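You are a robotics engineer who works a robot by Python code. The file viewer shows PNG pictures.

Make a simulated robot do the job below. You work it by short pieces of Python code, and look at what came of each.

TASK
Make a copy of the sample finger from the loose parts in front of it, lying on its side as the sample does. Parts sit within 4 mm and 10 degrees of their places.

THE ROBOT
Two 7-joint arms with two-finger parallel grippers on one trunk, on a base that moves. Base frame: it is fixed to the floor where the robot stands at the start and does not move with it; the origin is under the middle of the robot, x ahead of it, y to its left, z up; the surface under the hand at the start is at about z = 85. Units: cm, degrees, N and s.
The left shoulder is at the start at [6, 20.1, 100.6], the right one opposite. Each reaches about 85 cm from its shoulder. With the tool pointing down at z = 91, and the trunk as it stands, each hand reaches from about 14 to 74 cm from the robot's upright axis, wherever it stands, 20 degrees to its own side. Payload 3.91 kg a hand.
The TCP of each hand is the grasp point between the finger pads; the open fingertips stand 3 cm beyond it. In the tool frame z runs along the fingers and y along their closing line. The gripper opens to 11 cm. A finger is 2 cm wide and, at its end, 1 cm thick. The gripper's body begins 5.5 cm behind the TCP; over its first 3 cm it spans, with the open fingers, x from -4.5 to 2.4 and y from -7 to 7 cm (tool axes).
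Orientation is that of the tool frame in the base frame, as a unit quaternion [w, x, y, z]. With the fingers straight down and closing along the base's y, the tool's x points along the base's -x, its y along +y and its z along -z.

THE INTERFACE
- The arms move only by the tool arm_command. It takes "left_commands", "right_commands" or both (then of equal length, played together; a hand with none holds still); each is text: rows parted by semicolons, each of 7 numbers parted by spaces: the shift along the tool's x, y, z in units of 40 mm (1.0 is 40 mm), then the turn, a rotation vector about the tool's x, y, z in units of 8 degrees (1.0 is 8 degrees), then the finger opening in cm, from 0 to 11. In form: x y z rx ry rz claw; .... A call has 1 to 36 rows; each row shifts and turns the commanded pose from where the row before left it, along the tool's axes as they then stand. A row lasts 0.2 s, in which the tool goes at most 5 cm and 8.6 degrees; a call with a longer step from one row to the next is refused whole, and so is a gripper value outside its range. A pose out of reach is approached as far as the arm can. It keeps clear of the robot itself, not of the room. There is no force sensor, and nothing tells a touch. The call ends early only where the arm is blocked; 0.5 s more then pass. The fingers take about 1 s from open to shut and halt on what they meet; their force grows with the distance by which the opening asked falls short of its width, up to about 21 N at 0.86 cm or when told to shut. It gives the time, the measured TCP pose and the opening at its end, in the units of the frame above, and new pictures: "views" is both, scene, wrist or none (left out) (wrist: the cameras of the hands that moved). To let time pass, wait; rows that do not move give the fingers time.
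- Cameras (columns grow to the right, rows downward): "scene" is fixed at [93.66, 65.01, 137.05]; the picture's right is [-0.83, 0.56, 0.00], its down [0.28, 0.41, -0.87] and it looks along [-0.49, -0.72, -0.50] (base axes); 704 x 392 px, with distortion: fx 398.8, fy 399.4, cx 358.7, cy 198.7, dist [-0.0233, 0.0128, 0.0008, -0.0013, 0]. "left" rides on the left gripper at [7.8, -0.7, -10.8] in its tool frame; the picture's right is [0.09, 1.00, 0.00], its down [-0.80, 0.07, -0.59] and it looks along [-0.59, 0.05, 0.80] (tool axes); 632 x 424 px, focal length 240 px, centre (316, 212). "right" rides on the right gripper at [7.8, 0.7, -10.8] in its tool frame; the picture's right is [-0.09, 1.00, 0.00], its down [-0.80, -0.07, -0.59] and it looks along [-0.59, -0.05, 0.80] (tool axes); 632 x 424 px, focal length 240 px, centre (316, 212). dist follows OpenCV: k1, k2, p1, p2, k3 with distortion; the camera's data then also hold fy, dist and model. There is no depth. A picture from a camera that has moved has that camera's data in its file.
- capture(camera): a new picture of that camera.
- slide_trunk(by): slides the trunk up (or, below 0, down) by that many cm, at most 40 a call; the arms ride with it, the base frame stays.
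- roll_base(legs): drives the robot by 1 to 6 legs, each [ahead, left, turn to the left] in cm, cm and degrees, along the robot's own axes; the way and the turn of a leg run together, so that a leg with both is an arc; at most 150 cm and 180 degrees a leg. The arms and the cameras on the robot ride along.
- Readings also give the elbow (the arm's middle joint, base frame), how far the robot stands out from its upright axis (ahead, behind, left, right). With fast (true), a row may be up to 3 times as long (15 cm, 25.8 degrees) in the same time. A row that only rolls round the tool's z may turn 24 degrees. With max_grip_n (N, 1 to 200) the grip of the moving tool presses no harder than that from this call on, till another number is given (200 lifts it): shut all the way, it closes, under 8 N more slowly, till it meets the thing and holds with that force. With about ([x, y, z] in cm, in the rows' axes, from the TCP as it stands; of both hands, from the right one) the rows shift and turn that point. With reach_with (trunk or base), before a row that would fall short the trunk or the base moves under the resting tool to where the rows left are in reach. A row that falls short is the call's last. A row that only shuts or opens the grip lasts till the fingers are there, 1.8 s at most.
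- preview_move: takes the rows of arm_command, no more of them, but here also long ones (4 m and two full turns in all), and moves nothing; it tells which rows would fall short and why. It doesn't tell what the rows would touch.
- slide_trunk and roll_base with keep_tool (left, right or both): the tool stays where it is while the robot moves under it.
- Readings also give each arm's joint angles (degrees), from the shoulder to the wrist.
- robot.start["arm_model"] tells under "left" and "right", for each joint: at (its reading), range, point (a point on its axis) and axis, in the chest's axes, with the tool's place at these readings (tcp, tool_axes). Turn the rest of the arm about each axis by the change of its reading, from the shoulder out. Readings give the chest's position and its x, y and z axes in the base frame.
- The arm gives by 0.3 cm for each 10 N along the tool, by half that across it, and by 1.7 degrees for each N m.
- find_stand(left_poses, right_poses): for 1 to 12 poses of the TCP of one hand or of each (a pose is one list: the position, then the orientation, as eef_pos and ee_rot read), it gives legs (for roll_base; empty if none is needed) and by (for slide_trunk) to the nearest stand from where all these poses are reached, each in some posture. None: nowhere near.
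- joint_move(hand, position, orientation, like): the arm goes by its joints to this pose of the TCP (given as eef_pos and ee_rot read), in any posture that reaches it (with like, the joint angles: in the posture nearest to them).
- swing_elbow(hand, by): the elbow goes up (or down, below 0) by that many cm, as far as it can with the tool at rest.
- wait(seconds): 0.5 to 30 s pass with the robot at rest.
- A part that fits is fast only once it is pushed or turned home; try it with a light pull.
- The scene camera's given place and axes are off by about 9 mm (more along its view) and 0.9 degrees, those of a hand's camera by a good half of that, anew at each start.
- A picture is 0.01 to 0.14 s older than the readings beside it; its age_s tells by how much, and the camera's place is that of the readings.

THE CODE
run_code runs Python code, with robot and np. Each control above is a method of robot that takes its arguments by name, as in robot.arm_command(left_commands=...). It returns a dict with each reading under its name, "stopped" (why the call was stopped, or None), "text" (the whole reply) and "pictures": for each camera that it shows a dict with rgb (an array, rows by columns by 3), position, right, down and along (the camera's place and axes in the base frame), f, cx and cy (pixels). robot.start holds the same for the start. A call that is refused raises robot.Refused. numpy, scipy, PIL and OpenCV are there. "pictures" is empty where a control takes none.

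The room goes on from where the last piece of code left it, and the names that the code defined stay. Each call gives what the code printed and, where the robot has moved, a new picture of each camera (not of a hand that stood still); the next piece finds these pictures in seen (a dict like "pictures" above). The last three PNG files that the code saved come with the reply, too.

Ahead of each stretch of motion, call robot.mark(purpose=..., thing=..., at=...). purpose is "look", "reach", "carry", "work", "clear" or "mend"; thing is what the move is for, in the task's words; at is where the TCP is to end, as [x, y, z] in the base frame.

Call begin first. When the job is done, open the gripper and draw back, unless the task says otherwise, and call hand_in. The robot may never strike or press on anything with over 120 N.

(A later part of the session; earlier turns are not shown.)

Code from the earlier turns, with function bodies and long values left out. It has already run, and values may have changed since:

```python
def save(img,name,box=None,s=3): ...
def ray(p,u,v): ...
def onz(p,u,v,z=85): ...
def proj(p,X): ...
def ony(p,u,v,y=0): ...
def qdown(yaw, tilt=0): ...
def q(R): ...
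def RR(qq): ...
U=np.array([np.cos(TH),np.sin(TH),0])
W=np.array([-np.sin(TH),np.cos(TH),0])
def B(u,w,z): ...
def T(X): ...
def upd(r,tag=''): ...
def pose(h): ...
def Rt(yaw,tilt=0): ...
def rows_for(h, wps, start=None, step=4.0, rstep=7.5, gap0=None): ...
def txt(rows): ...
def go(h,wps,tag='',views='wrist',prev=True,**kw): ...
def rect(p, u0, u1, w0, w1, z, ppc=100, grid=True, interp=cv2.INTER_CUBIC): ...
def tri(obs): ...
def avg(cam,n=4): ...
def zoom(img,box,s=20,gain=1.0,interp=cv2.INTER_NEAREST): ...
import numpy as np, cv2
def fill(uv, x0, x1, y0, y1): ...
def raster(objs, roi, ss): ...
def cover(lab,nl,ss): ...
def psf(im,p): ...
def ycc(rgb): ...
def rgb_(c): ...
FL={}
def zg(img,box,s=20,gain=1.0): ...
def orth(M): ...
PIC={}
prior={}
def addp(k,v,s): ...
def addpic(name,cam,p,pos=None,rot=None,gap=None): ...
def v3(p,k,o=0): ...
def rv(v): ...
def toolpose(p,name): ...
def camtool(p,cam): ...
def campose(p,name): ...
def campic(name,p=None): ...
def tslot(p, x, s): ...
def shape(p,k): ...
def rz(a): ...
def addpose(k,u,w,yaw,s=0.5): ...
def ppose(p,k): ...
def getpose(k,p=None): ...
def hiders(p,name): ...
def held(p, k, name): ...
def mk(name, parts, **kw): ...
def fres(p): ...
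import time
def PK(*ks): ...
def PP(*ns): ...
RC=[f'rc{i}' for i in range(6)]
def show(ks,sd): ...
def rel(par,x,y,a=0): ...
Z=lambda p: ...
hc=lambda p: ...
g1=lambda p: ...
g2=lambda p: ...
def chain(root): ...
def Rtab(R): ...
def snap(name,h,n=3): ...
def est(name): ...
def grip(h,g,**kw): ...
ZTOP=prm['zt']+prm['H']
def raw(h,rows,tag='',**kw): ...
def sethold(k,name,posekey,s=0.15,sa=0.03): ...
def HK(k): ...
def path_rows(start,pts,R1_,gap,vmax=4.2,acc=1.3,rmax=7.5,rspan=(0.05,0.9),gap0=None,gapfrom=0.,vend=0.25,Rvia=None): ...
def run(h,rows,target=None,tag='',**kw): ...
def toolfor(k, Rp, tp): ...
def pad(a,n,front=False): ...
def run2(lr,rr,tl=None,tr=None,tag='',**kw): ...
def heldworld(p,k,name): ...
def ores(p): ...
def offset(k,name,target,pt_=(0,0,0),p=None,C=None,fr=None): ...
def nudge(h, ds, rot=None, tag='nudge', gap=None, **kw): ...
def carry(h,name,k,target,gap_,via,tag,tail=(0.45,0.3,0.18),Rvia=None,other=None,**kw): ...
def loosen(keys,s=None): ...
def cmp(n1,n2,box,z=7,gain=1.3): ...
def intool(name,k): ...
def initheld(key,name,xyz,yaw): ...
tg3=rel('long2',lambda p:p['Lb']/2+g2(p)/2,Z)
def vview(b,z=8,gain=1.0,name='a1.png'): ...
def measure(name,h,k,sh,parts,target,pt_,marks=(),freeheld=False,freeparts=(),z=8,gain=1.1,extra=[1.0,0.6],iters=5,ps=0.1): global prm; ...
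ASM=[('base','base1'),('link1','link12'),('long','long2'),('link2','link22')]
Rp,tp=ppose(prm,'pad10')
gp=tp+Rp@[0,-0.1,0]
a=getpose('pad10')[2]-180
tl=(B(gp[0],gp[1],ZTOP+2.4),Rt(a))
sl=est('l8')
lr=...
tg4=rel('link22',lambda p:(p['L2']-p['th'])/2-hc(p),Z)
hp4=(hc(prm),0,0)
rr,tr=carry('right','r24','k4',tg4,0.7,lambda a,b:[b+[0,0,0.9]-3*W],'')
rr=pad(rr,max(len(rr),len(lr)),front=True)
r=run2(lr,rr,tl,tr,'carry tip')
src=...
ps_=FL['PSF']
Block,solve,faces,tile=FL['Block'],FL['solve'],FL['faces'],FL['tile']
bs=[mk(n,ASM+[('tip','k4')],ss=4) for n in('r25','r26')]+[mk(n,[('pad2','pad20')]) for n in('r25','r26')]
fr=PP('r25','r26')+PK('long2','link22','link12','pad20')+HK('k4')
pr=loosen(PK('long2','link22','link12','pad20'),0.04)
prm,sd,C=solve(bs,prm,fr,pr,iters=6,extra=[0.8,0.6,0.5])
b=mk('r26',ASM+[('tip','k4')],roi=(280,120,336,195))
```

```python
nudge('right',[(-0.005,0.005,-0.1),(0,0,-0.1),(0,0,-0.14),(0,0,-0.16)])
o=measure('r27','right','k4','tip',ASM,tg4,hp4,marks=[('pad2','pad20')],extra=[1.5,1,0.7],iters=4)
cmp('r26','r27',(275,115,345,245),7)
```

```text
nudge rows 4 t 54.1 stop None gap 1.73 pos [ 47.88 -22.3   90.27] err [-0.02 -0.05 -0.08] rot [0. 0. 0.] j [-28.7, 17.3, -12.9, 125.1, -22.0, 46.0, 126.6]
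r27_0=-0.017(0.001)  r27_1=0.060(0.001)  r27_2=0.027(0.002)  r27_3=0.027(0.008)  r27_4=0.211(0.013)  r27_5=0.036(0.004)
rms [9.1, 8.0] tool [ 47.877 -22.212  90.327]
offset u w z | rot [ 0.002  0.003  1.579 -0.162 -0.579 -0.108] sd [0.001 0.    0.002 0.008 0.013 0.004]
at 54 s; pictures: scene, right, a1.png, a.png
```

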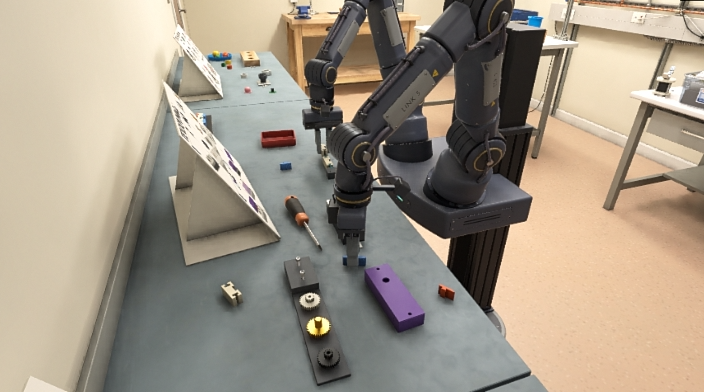

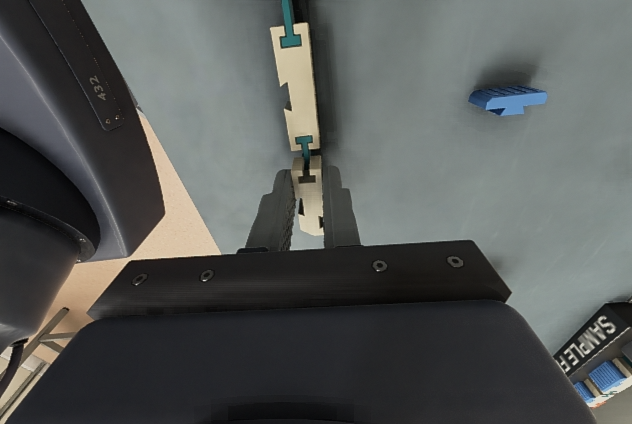

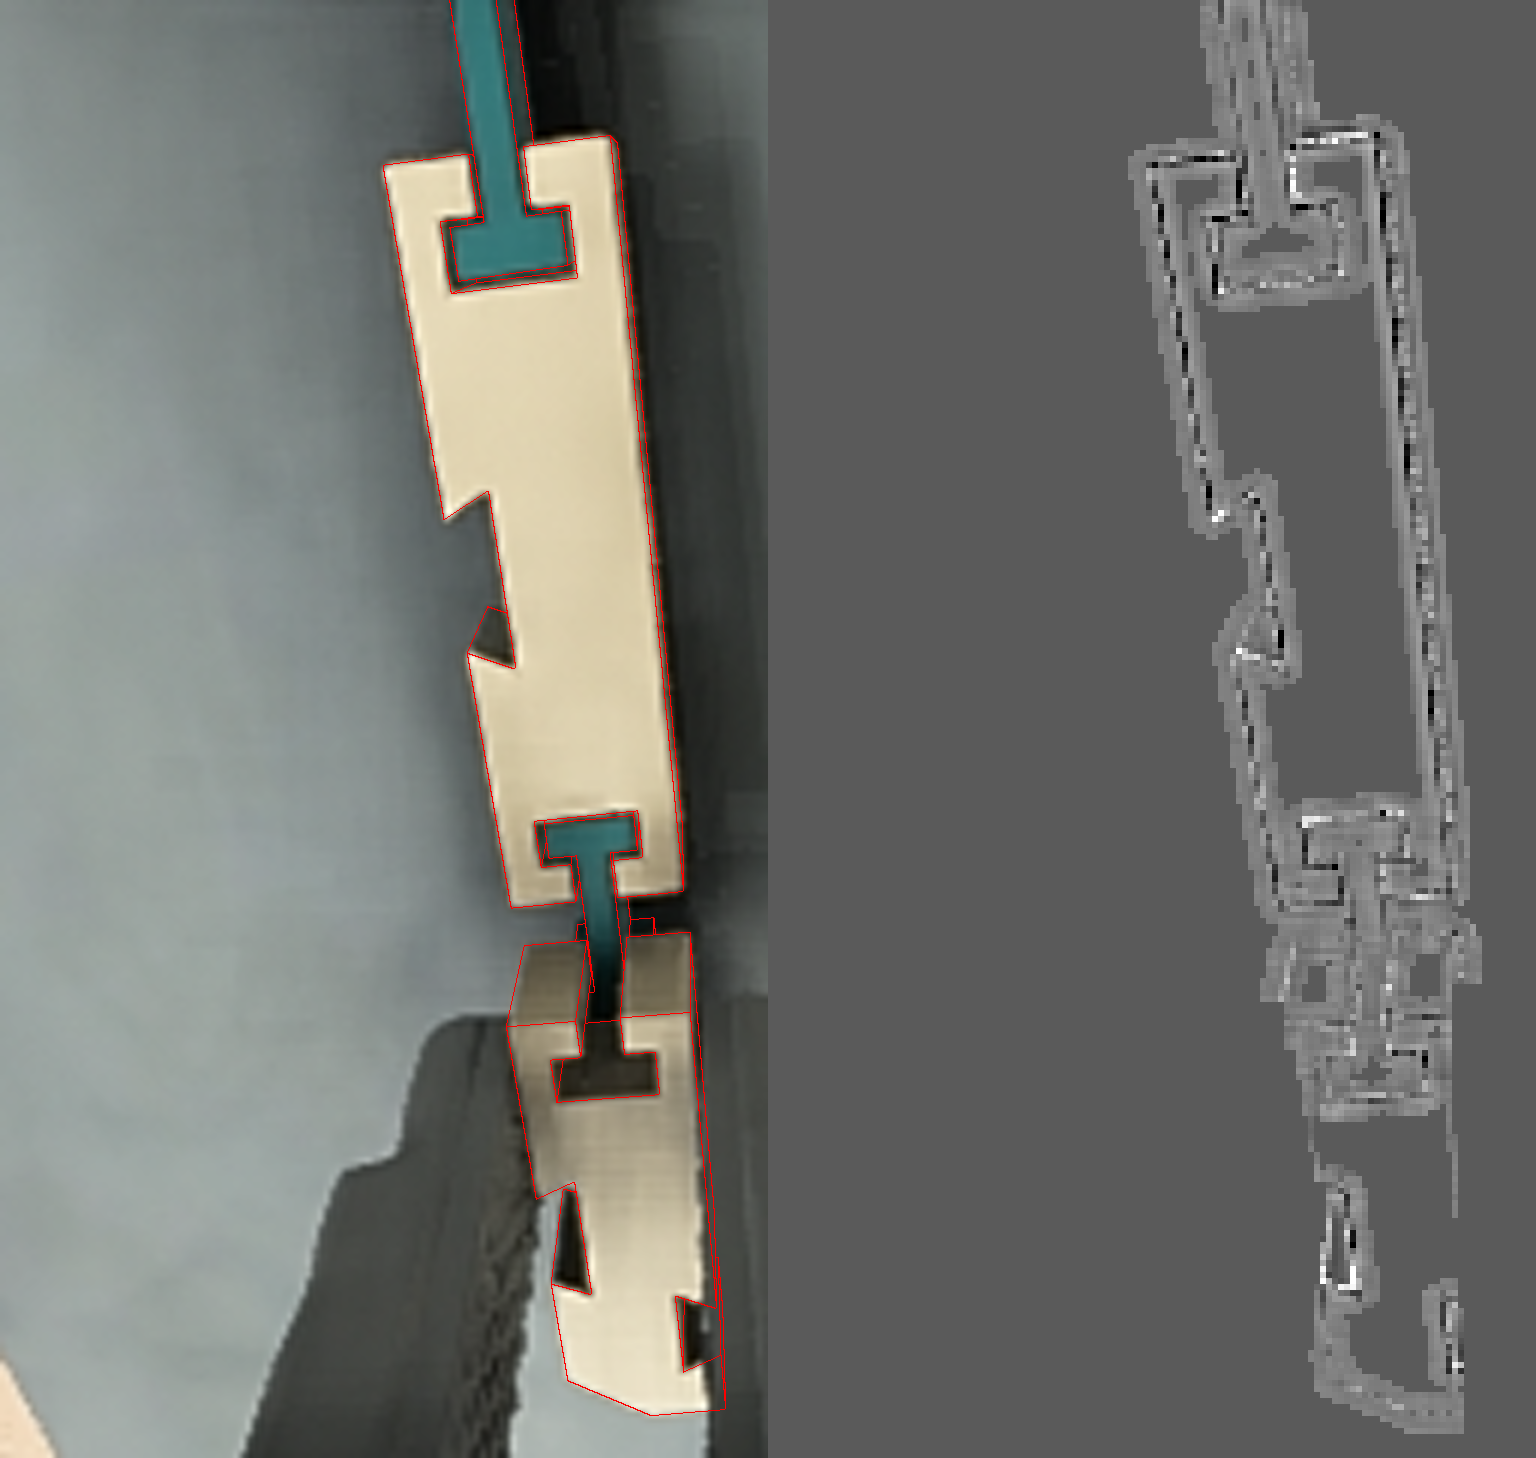

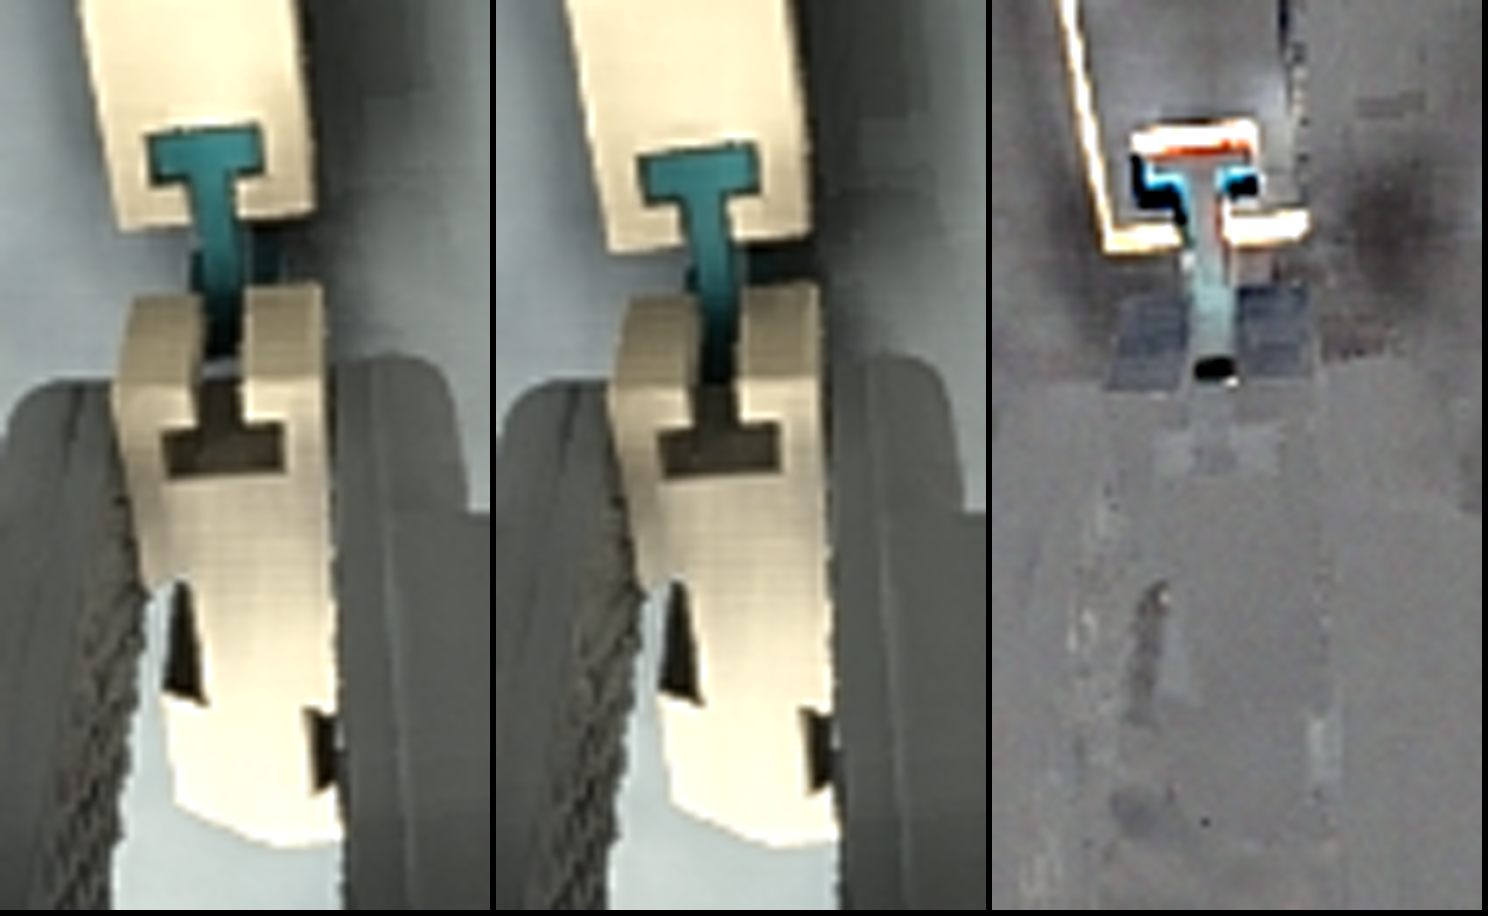

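```python
b2=mk('l9',[('pad1','pad10')])
prm,sd,C=solve([b2],prm,PK('pad10'),loosen(PK('pad10')),iters=6,extra=[2,1.5,1,.6],verbose=False);show(PK('pad10'),sd);intool('l9','pad10')
R,t=toolpose(prm,'l9');Rp,tp=ppose(prm,'pad10');d=R.T@(tp+Rp@[0,-0.1,0]-t);Rr=R.T@Rp;dy=np.degrees(np.arctan2(Rr[1,0],Rr[0,0]));print(d,dy)
vview(b2,12,1.2,'b.png')
assert abs(dy)<5 and abs(d[1])<0.6
lr=[[d[0]/4,d[1]/4,0.03/4,0,0,dy/8,3.2],[0,0,0,0,0,0,3.2]]+[[0,0,0,0,0,0,0]]*5
Rr_=pose('right')[1]
rr=[list(Rr_.inv().apply([0,0,-x])/4)+[0,0,0,0] for x in(0.25,0.38,0.38,0.3,0.2,0.1)]
r=run2(lr,rr,tag='seat tip')
snap('l10','left')
o=measure('r28','right','k4','tip',ASM,tg4,hp4,marks=[('pad2','pad20')],extra=[1.5,1,0.7],iters=5,freeparts=['long2','link22'])
```

```text
pad10.u=54.778(0.006)  pad10.w=27.208(0.004)  pad10.a=158.035(0.150)
pad10 in tool [ 0.141 -0.047  4.459] yaw -0.21 tilt [0.21 0.19]
[0.14137234 0.05262766 4.45907139] -0.2059636893428204
left seat tip rows 7 t 55.6 stop None gap 0.98 pos [54.88 27.28 89.32] j [-0.3, 20.4, -20.9, 106.2, -16.0, 49.1, -31.4]
right seat tip rows 7 t 55.6 stop None gap 1.73 pos [ 47.72 -22.33  88.72] j [-28.0, 19.6, -13.4, 126.0, -22.6, 42.5, 126.8]
r28_0=0.130(0.001)  r28_1=0.015(0.001)  r28_2=0.028(0.002)  r28_3=-0.120(0.009)  r28_4=0.102(0.012)  r28_5=0.051(0.005)  long2.u=48.102(0.001)  long2.w=-17.126(0.001)  long2.a=-92.549(0.012)  link22.u=47.953(0.004)  link22.w=-20.544(0.004)  link22.a=-92.388(0.271)
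rms [10.6, 7.9] tool [ 47.889 -22.23   88.734]
offset u w z | rot [ 0.009 -0.002 -0.016 -0.309 -0.696 -0.89 ] sd [0.005 0.004 0.002 0.01  0.012 0.271]
at 56 s; pictures: scene, right, left, b.png, a1.png
```

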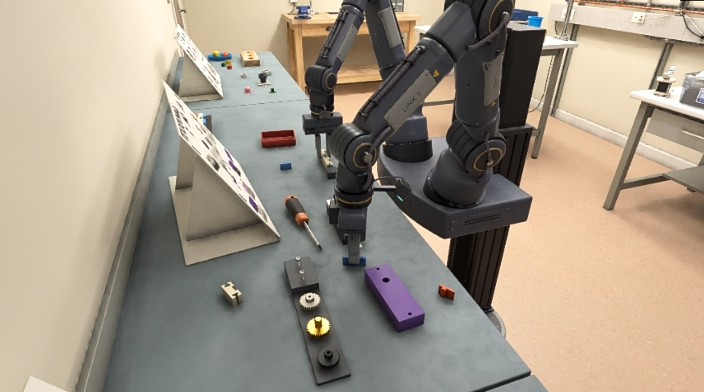

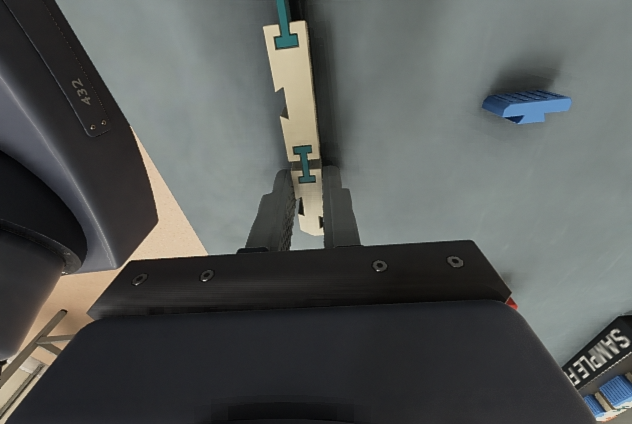

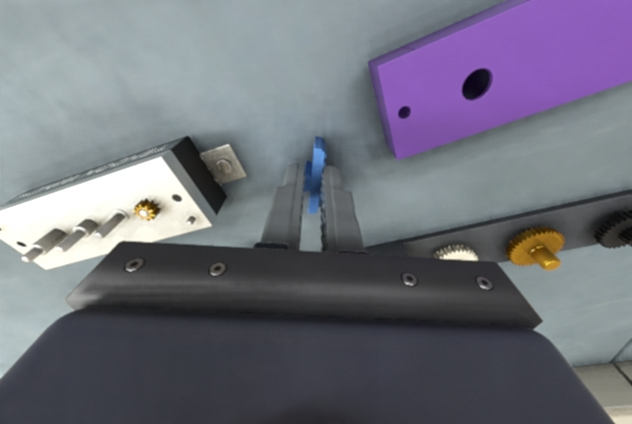

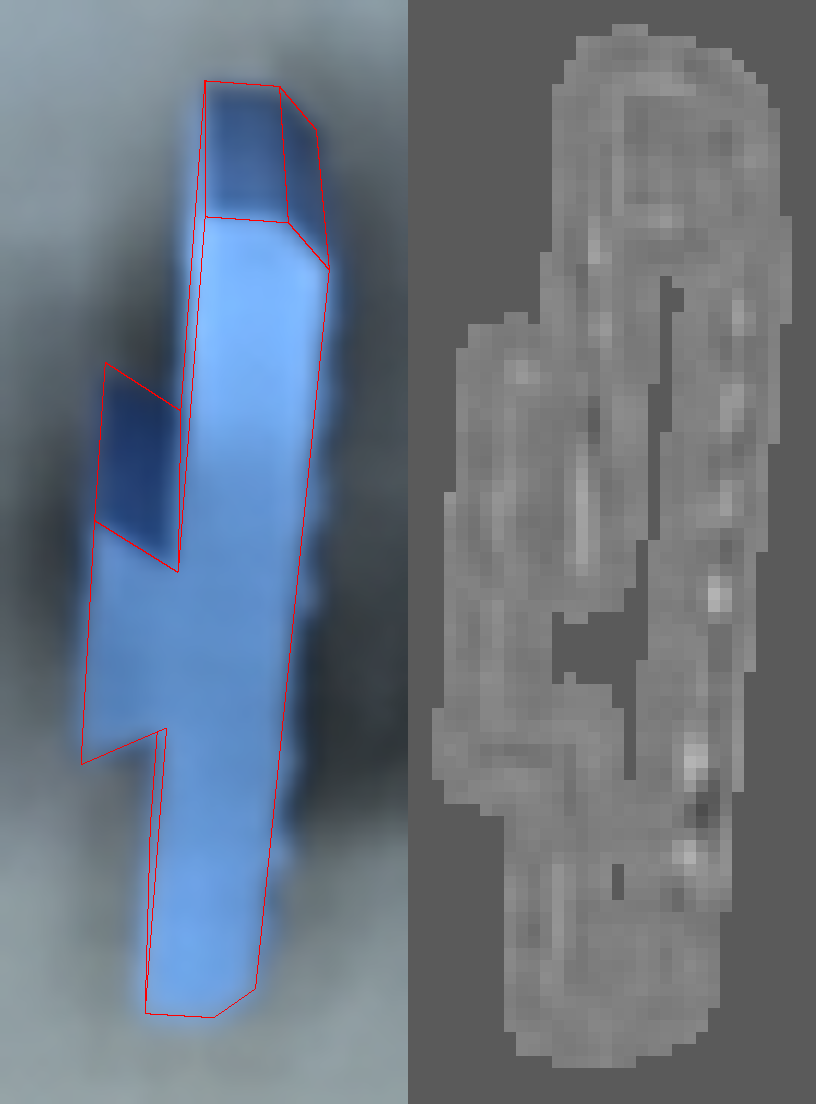

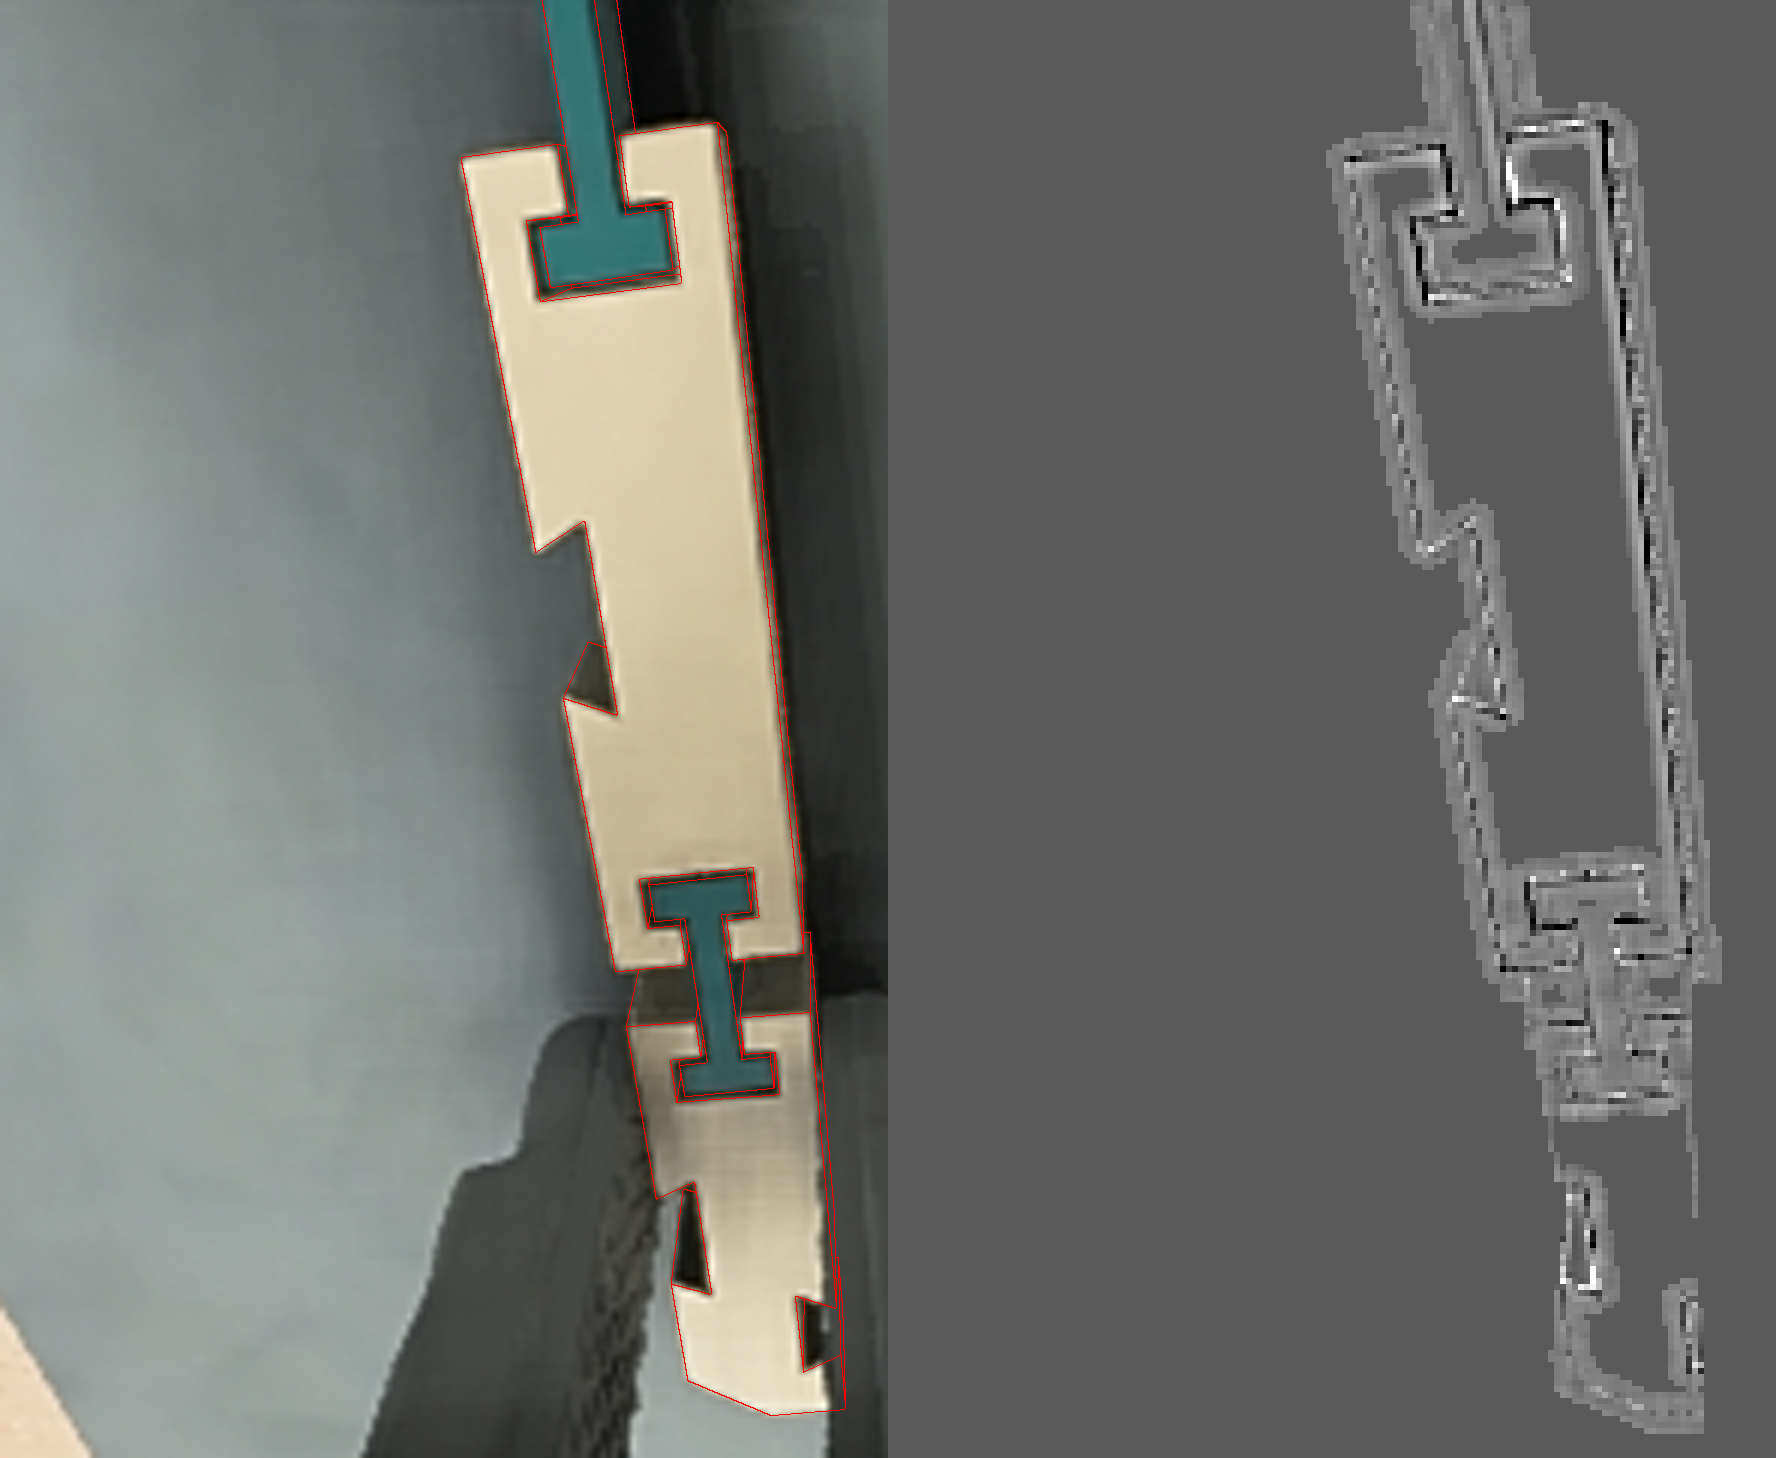

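```python
R,t=heldworld(prm,'k4','r28');addpose('tip2',t[0],t[1],np.degrees(np.arctan2(R[1,0],R[0,0])))
ASM=ASM+[('tip','tip2')]
Rp,tp=ppose(prm,'pad20');gp=tp+Rp@[0,-0.19,0];a=getpose('pad20')[2]-270
tr=(B(gp[0],gp[1],ZTOP+2.4),Rt(a));st=est('r28')
rr=path_rows(st,[st[0]+[0,0,2.2],st[0]+[0,0,3.6]+3*U+0.6*W,tr[0]+[0,0,3.0]-2.5*U-0.5*W,tr[0]+[0,0,1.6],tr[0]],tr[1],4.8,vend=0.3,gap0=3.6,gapfrom=0.2)
robot.mark(purpose='clear',thing='tip bone',at=list(st[0]))
grip('right',3.6)
snap('r29','right')
robot.mark(purpose='reach',thing='short pad',at=list(tr[0]))
r=run('right',rr,tr,'to pad2')
snap('r30','right')
b=mk('r29',ASM,ss=4);fr=PP('r29')+PK('tip2','link22','long2')
prm,sd,C=solve([b,mk('r29',[('pad2','pad20')])],prm,fr,loosen(fr[6:],0.05),iters=5,extra=[1.5,1,.7,.5,.5],verbose=False);show(fr,sd)
b1=mk('r30',[('pad2','pad20')]);b2=mk('r30',ASM,ss=4)
prm,sd,C=solve([b1,b2],prm,PP('r30'),prior,iters=5,extra=[2,1.5,1,.7,.5],verbose=False);show(PP('r30'),sd);intool('r30','pad20')
vview(b1,12,1.2)
```

```text
grip t 56.4 None gap 3.58 pos [ 48.07 -22.27  88.74]
to pad2 rows 9 t 58.6 stop None gap 4.75 pos [ 60.18 -19.32  89.24] err [ 0.15 -0.04 -0.04] rot [ 0.22  0.27 -0.61] j [-23.8, 35.2, -11.5, 99.7, -16.1, 51.7, 118.0]
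r29_0=-0.030(0.001)  r29_1=0.063(0.001)  r29_2=-0.047(0.002)  r29_3=-0.062(0.015)  r29_4=0.322(0.016)  r29_5=0.034(0.007)  tip2.u=47.958(0.002)  tip2.w=-20.861(0.002)  tip2.a=-93.560(0.032)  link22.u=47.983(0.005)  link22.w=-20.561(0.005)  link22.a=-92.328(0.320)  long2.u=48.123(0.002)  long2.w=-17.135(0.001)  long2.a=-92.487(0.016)
r30_0=0.023(0.002)  r30_1=0.050(0.002)  r30_2=0.040(0.003)  r30_3=-0.081(0.010)  r30_4=0.347(0.014)  r30_5=-0.034(0.008)
pad20 in tool [-0.271 -0.112  4.334] yaw -90.59 tilt [ 0.04 -0.61]
at 59 s; pictures: scene, right, a1.png
```

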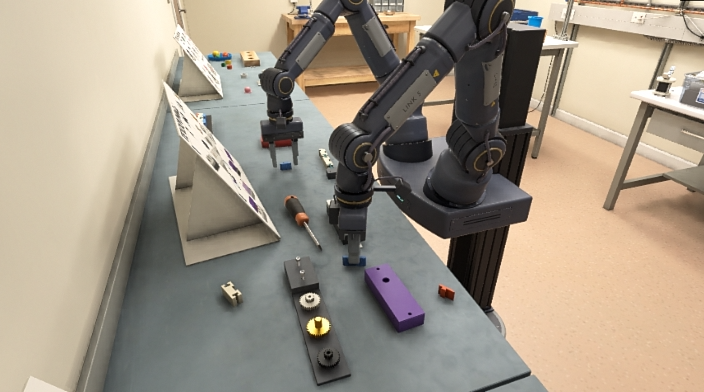

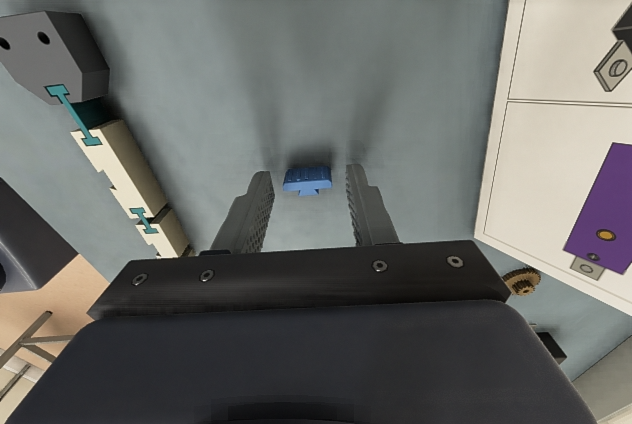

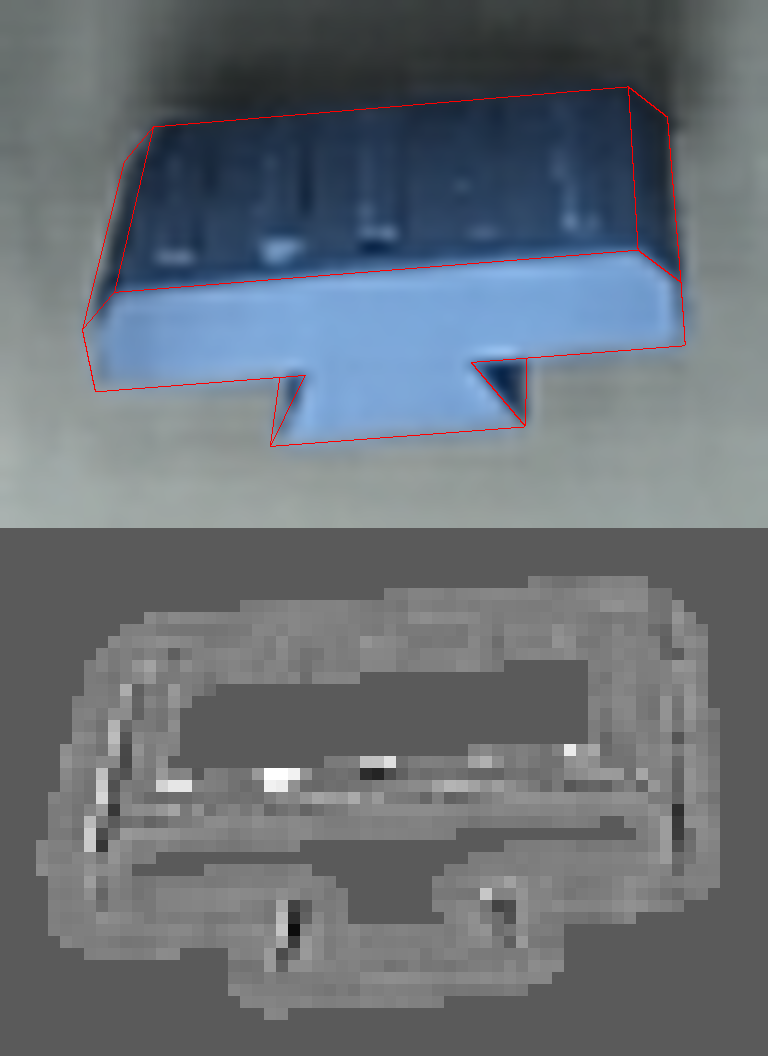

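```python
r=raw('right',[[-0.06/4,-0.09/4,0.05/4,0,0,-0.55/8,4.8],[0,0,0,0,0,0,0]],'close')
snap('r31','right')
initheld('pad21','r31',(-0.21,0,4.29),-90)
prm,sd,C=solve([mk('r31',ASM,ss=4)],prm,PP('r31'),prior,iters=4,extra=[2,1.2,.7,.5],verbose=False)
initheld('pad21','r31',(-0.21,0,4.29),-90)
bp=mk('r31',[('pad2','pad21')])
prm,sd,C=solve([bp],prm,PK('pad21'),prior,iters=4,extra=[1,.7,.5,.5],verbose=False)
bs=[mk(n,ASM,ss=4) for n in('r29','r30','r31')]+[mk(n,[('pad2','pad20')]) for n in('r29','r30','r0','r1','r22')]+[bp]+[mk(n,[('long','longS')],ss=4) for n in('r0','r1','r2','r5','r6','r14')]+[mk(n,[('base','baseS')]) for n in('r1','r2')]+[mk(n,[('link1','link10')]) for n in('r1','r2')]+[mk(n,[('tip','tip0')]) for n in('r0','r22')]+[mk(n,[('base','baseS'),('link1','k1')]) for n in('r5','r6')]
ns=['r0','r1','r2','r5','r6','r14','r22','r29','r30','r31']
fr=RC+['zt','H','Hp','P2','pt','pc','Wb']+PP(*ns)+PK('base1','link12','long2','link22','tip2','pad20','pad21','longS','baseS','link10','tip0')+HK('k1')
pr=loosen([k for k in fr if '.' in k and '.h' not in k],0.2);pr.update({k:(prm[k],0.02 if k[-1] in '012' else 0.005) for k in HK('k1')})
t0=time.time()
prm,sd,C=solve(bs,prm,fr,pr,iters=3,extra=[.6,.5,.5],resfn=fres);print(time.time()-t0);show(fr,sd)
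intool('r31','pad21');vview(bp,12,1.2)
```

```text
close t 59.5 None gap 3.1 pos [ 59.95 -19.43  89.31] moved(tool) [-0.122 -0.224 -0.069] [-0.12 -0.23 -0.82] j [-24.0, 34.9, -11.5, 100.2, -16.5, 51.5, 117.6]
0 rms [4.6, 3.2, 3.4, 4.3, 3.3, 3.8, 3.0, 2.6, 2.9, 4.6, 3.9, 3.3, 4.0, 3.5, 7.5, 2.1, 3.2, 4.6, 2.5, 4.8, 3.5, 2.1, 1.8] step/sd 17.0
1 rms [5.1, 3.3, 3.4, 5.2, 3.8, 3.8, 3.0, 2.6, 3.6, 5.6, 4.7, 4.0, 4.8, 4.0, 5.1, 2.5, 3.8, 5.2, 3.0, 5.4, 4.0, 2.5, 2.2] step/sd 6.6
2 rms [5.0, 3.1, 3.2, 5.3, 3.8, 3.7, 2.9, 2.6, 3.6, 5.7, 4.7, 4.0, 4.8, 4.0, 4.5, 2.5, 3.8, 5.3, 3.0, 5.3, 4.0, 2.5, 2.2] step/sd 1.6
163.89161443710327
rc0=-0.055(0.002)  rc1=0.456(0.003)  rc2=-0.116(0.006)  rc3=0.105(0.005)  rc4=0.012(0.004)  rc5=-0.003(0.006)  zt=84.910(0.004)  H=1.941(0.003)  Hp=1.922(0.005)  P2=3.183(0.007)  pt=0.607(0.002)  pc=0.208(0.006)  Wb=1.794(0.001)  r0_0=0.018(0.020)  r0_1=0.001(0.020)  r0_2=0.002(0.023)  r0_3=0.037(0.041)  r0_4=-0.027(0.040)  r0_5=-0.072(0.031)  r1_0=-0.005(0.019)  r1_1=-0.035(0.014)  r1_2=-0.031(0.018)  r1_3=-0.067(0.025)  r1_4=0.039(0.036)  r1_5=0.030(0.018)  r2_0=-0.018(0.013)  r2_1=0.008(0.011)  r2_2=-0.028(0.012)  r2_3=-0.023(0.016)  r2_4=-0.092(0.037)  r2_5=0.014(0.017)  r5_0=-0.081(0.011)  r5_1=0.056(0.010)  r5_2=0.029(0.009)  r5_3=-0.136(0.020)  r5_4=-0.055(0.021)  r5_5=0.119(0.014)  r6_0=-0.014(0.011)  r6_1=0.017(0.011)  r6_2=-0.011(0.010)  r6_3=-0.086(0.022)  r6_4=-0.007(0.021)  r6_5=-0.032(0.015)  r14_0=0.011(0.011)  r14_1=0.072(0.010)  r14_2=0.027(0.010)  r14_3=-0.044(0.053)  r14_4=0.123(0.053)  r14_5=-0.080(0.037)  r22_0=0.093(0.009)  r22_1=-0.025(0.006)  r22_2=0.052(0.010)  r22_3=-0.153(0.046)  r22_4=0.086(0.054)  r22_5=-0.102(0.049)  r29_0=-0.034(0.003)  r29_1=0.061(0.002)  r29_2=-0.073(0.006)  r29_3=-0.079(0.015)  r29_4=0.340(0.021)  r29_5=-0.012(0.008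)  r30_0=0.007(0.003)  r30_1=0.050(0.003)  r30_2=0.026(0.007)  r30_3=-0.022(0.011)  r30_4=0.310(0.014)  r30_5=-0.007(0.010)  r31_0=0.088(0.003)  r31_1=0.067(0.003)  r31_2=-0.074(0.007)  r31_3=0.001(0.011)  r31_4=0.193(0.014)  r31_5=-0.130(0.010)  base1.u=48.277(0.003)  base1.w=-12.638(0.002)  base1.a=-91.856(0.038)  link12.u=48.269(0.003)  link12.w=-13.329(0.002)  link12.a=-91.319(0.067)  long2.u=48.122(0.002)  long2.w=-17.139(0.001)  long2.a=-92.541(0.014)  link22.u=47.983(0.003)  link22.w=-20.551(0.004)  link22.a=-92.683(0.182)  tip2.u=47.952(0.002)  tip2.w=-20.849(0.002)  tip2.a=-93.487(0.029)  pad20.u=60.015(0.004)  pad20.w=-19.494(0.003)  pad20.a=177.541(0.066)  pad21.u=59.944(0.006)  pad21.w=-19.627(0.005)  pad21.a=177.163(0.213)  longS.u=45.313(0.010)  longS.w=-32.379(0.009)  longS.a=-2.817(0.025)  baseS.u=48.267(0.011)  baseS.w=-12.682(0.010)  baseS.a=-91.680(0.094)  link10.u=44.998(0.012)  link10.w=-46.509(0.011)  link10.a=-65.763(0.193)  tip0.u=62.686(0.007)  tip0.w=-25.557(0.007)  tip0.a=-138.232(0.056)  k1.h0=-0.004(0.008)  k1.h1=-0.003(0.005)  k1.h2=0.021(0.015)  k1.h3=-0.639(0.163)  k1.h4=-0.261(0.132)  k1.h5=-0.214(0.146)
pad21 in tool [-0.315 -0.032  4.374] yaw -89.51 tilt [-0.04 -0.22]
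at 60 s; pictures: scene, right, a1.png
```

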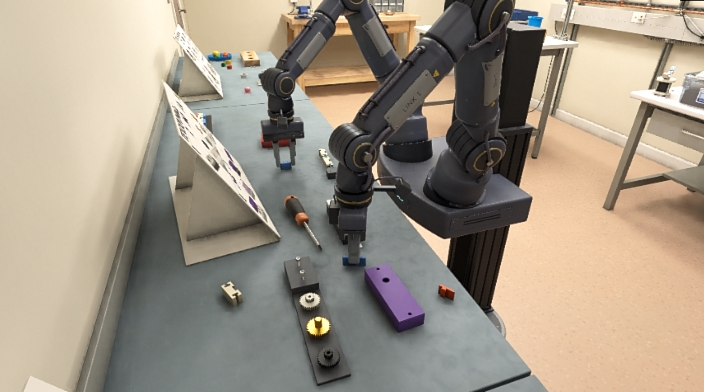

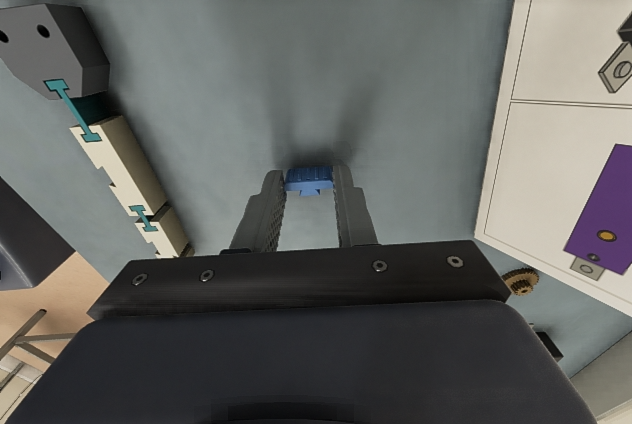

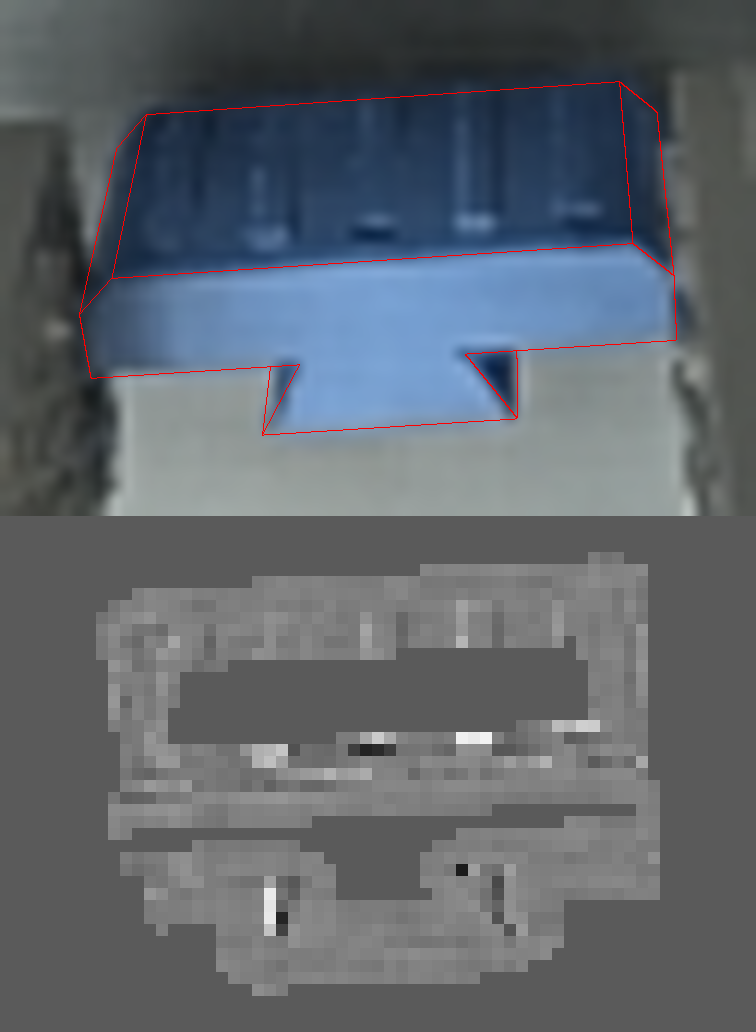

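```python
ZTOP=prm['zt']+prm['H']
prm['link12.z']=prm['link22.z']=prm['zt']
sethold('k5','r31','pad21');prm['k5.h1']=0.02
tg5=rel('tip2',lambda p:p['xt'],lambda p:-p['Wb']/2-0.042);hp5=(0,0.25,0)
rows,tgt=carry('right','r31','k5',tg5,0.75,lambda a,b:[a+[0,0,2.0]-0.3*U,a+[0,0,4.2]-3.5*U-1*W,b+[0,0,0.7]+2.2*U+0.5*W],'',rspan=(0.08,0.95))
robot.mark(purpose='carry',thing='short pad',at=list(tgt[0]-[0,0,1.8]))
r=run('right',rows,tgt,'carry pad2')
def measure(name,h,k,sh,parts,target,pt_,marks=(),freeheld=False,freeparts=(),z=8,gain=1.1,extra=[2,1.3,0.8],iters=3,ps=0.05):
    global prm
    if name not in PIC: snap(name,h)
    for i in range(3,6): prior[f'{name}_{i}']=(0,0.0025)
    bs=[mk(name,list(parts)+[(sh,k)],ss=4)]+[mk(name,[m]) for m in marks]
    if extra: prm,sd,C=solve(bs,prm,PP(name),prior,iters=len(extra),extra=extra,verbose=False)
    fr=PP(name)+(HK(k) if freeheld else [])+PK(*freeparts)
    pr=dict(prior)
    for f in fr[6:]: pr[f]=(prm[f],0.015 if f[-2:] in('h0','h1','h2') else 0.005 if '.h' in f else 0.02 if f.endswith('.a') else ps)
    prm,sd,C=solve(bs,prm,fr,pr,iters=iters,extra=[0.5]*iters if h=='right' else None,verbose=False);show(fr,sd);print('rms',[round(b.rms[0],1) for b in bs],'tool',toolpose(prm,name)[1].round(3))
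    o=offset(k,name,target,pt_,C=C,fr=fr)
    vview(bs[0],z,gain)
    return o
o=measure('r32','right','k5','pad2',ASM,tg5,hp5)
```

```text
carry pad2 rows 20 t 63.9 stop None gap 3.1 pos [ 46.47 -23.54  91.81] err [-0.06 -0.19 -0.16] rot [ 0.02 -0.34  0.03] j [-14.2, 11.7, 3.0, 127.1, -26.6, 50.1, 39.1]
r32_0=-0.082(0.006)  r32_1=0.017(0.003)  r32_2=-0.029(0.005)  r32_3=-0.069(0.015)  r32_4=0.180(0.053)  r32_5=0.121(0.015)
rms [3.8] tool [ 46.451 -23.538  91.809]
offset u w z | rot [-0.074 -0.185  2.527 -0.06  -0.18   0.148] sd [0.003 0.002 0.005 0.015 0.053 0.015]
at 64 s; pictures: scene, right, a1.png
```

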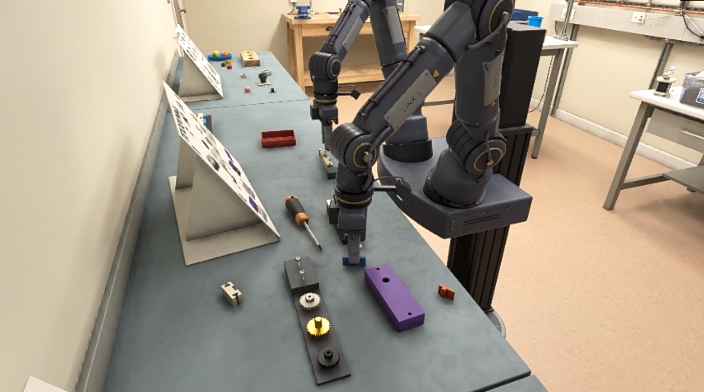

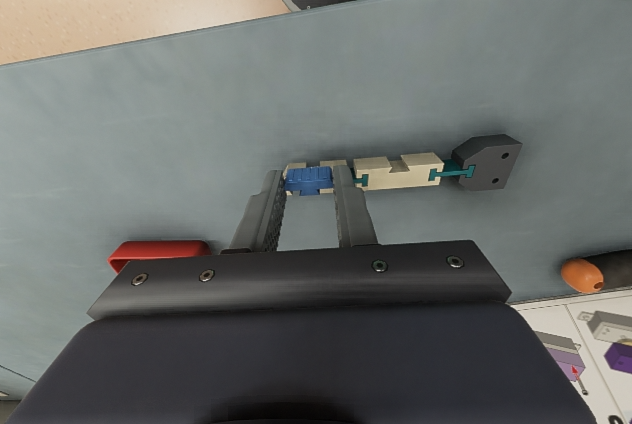

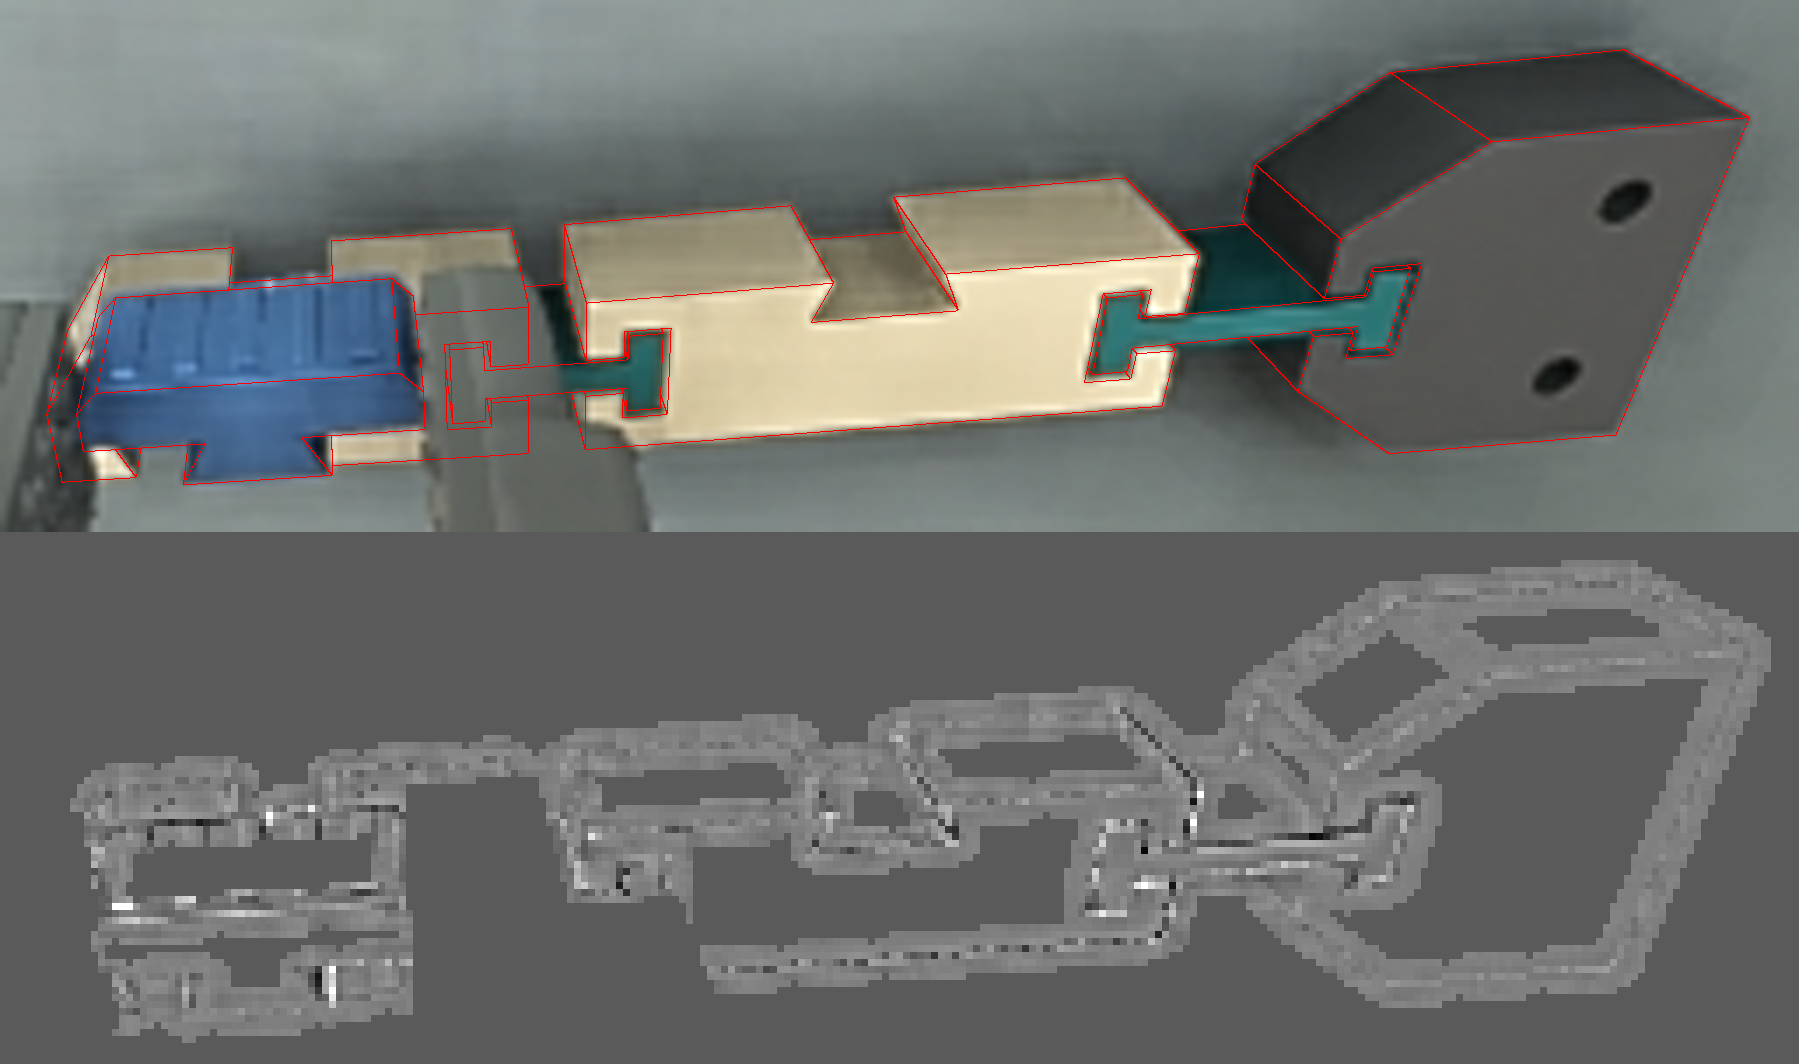

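```python
nudge('right',[(0.035,0.115,-0.12),(0,0,-0.16),(0,0,-0.1)])
o=measure('r33','right','k5','pad2',ASM,tg5,hp5,freeheld=True,freeparts=['tip2','link12'],ps=0.015,iters=4)
b=mk('r33',ASM+[('pad2','k5')],roi=(275,152,355,205));vview(b,16,1.3)
```

```text
nudge rows 3 t 64.8 stop None gap 3.1 pos [ 46.48 -23.36  91.48] err [-0.03  0.06  0.05] rot [0. 0. 0.] j [-14.3, 12.3, 3.0, 127.4, -26.9, 49.4, 39.6]
r33_0=-0.075(0.006)  r33_1=0.014(0.004)  r33_2=-0.041(0.006)  r33_3=-0.064(0.016)  r33_4=0.051(0.058)  r33_5=0.108(0.018)  k5.h0=0.024(0.008)  k5.h1=0.006(0.006)  k5.h2=0.012(0.012)  k5.h3=-0.367(0.180)  k5.h4=0.670(0.155)  k5.h5=-0.134(0.149)  tip2.u=47.954(0.007)  tip2.w=-20.844(0.008)  tip2.a=-93.477(0.118)  link12.u=48.305(0.004)  link12.w=-13.297(0.006)  link12.a=-91.800(0.257)
rms [3.3] tool [ 46.46  -23.395  91.464]
offset u w z | rot [-0.08  -0.058  2.169  0.352  0.313  0.254] sd [0.009 0.01  0.014 0.18  0.167 0.197]
at 65 s; pictures: scene, right, a1.png
```

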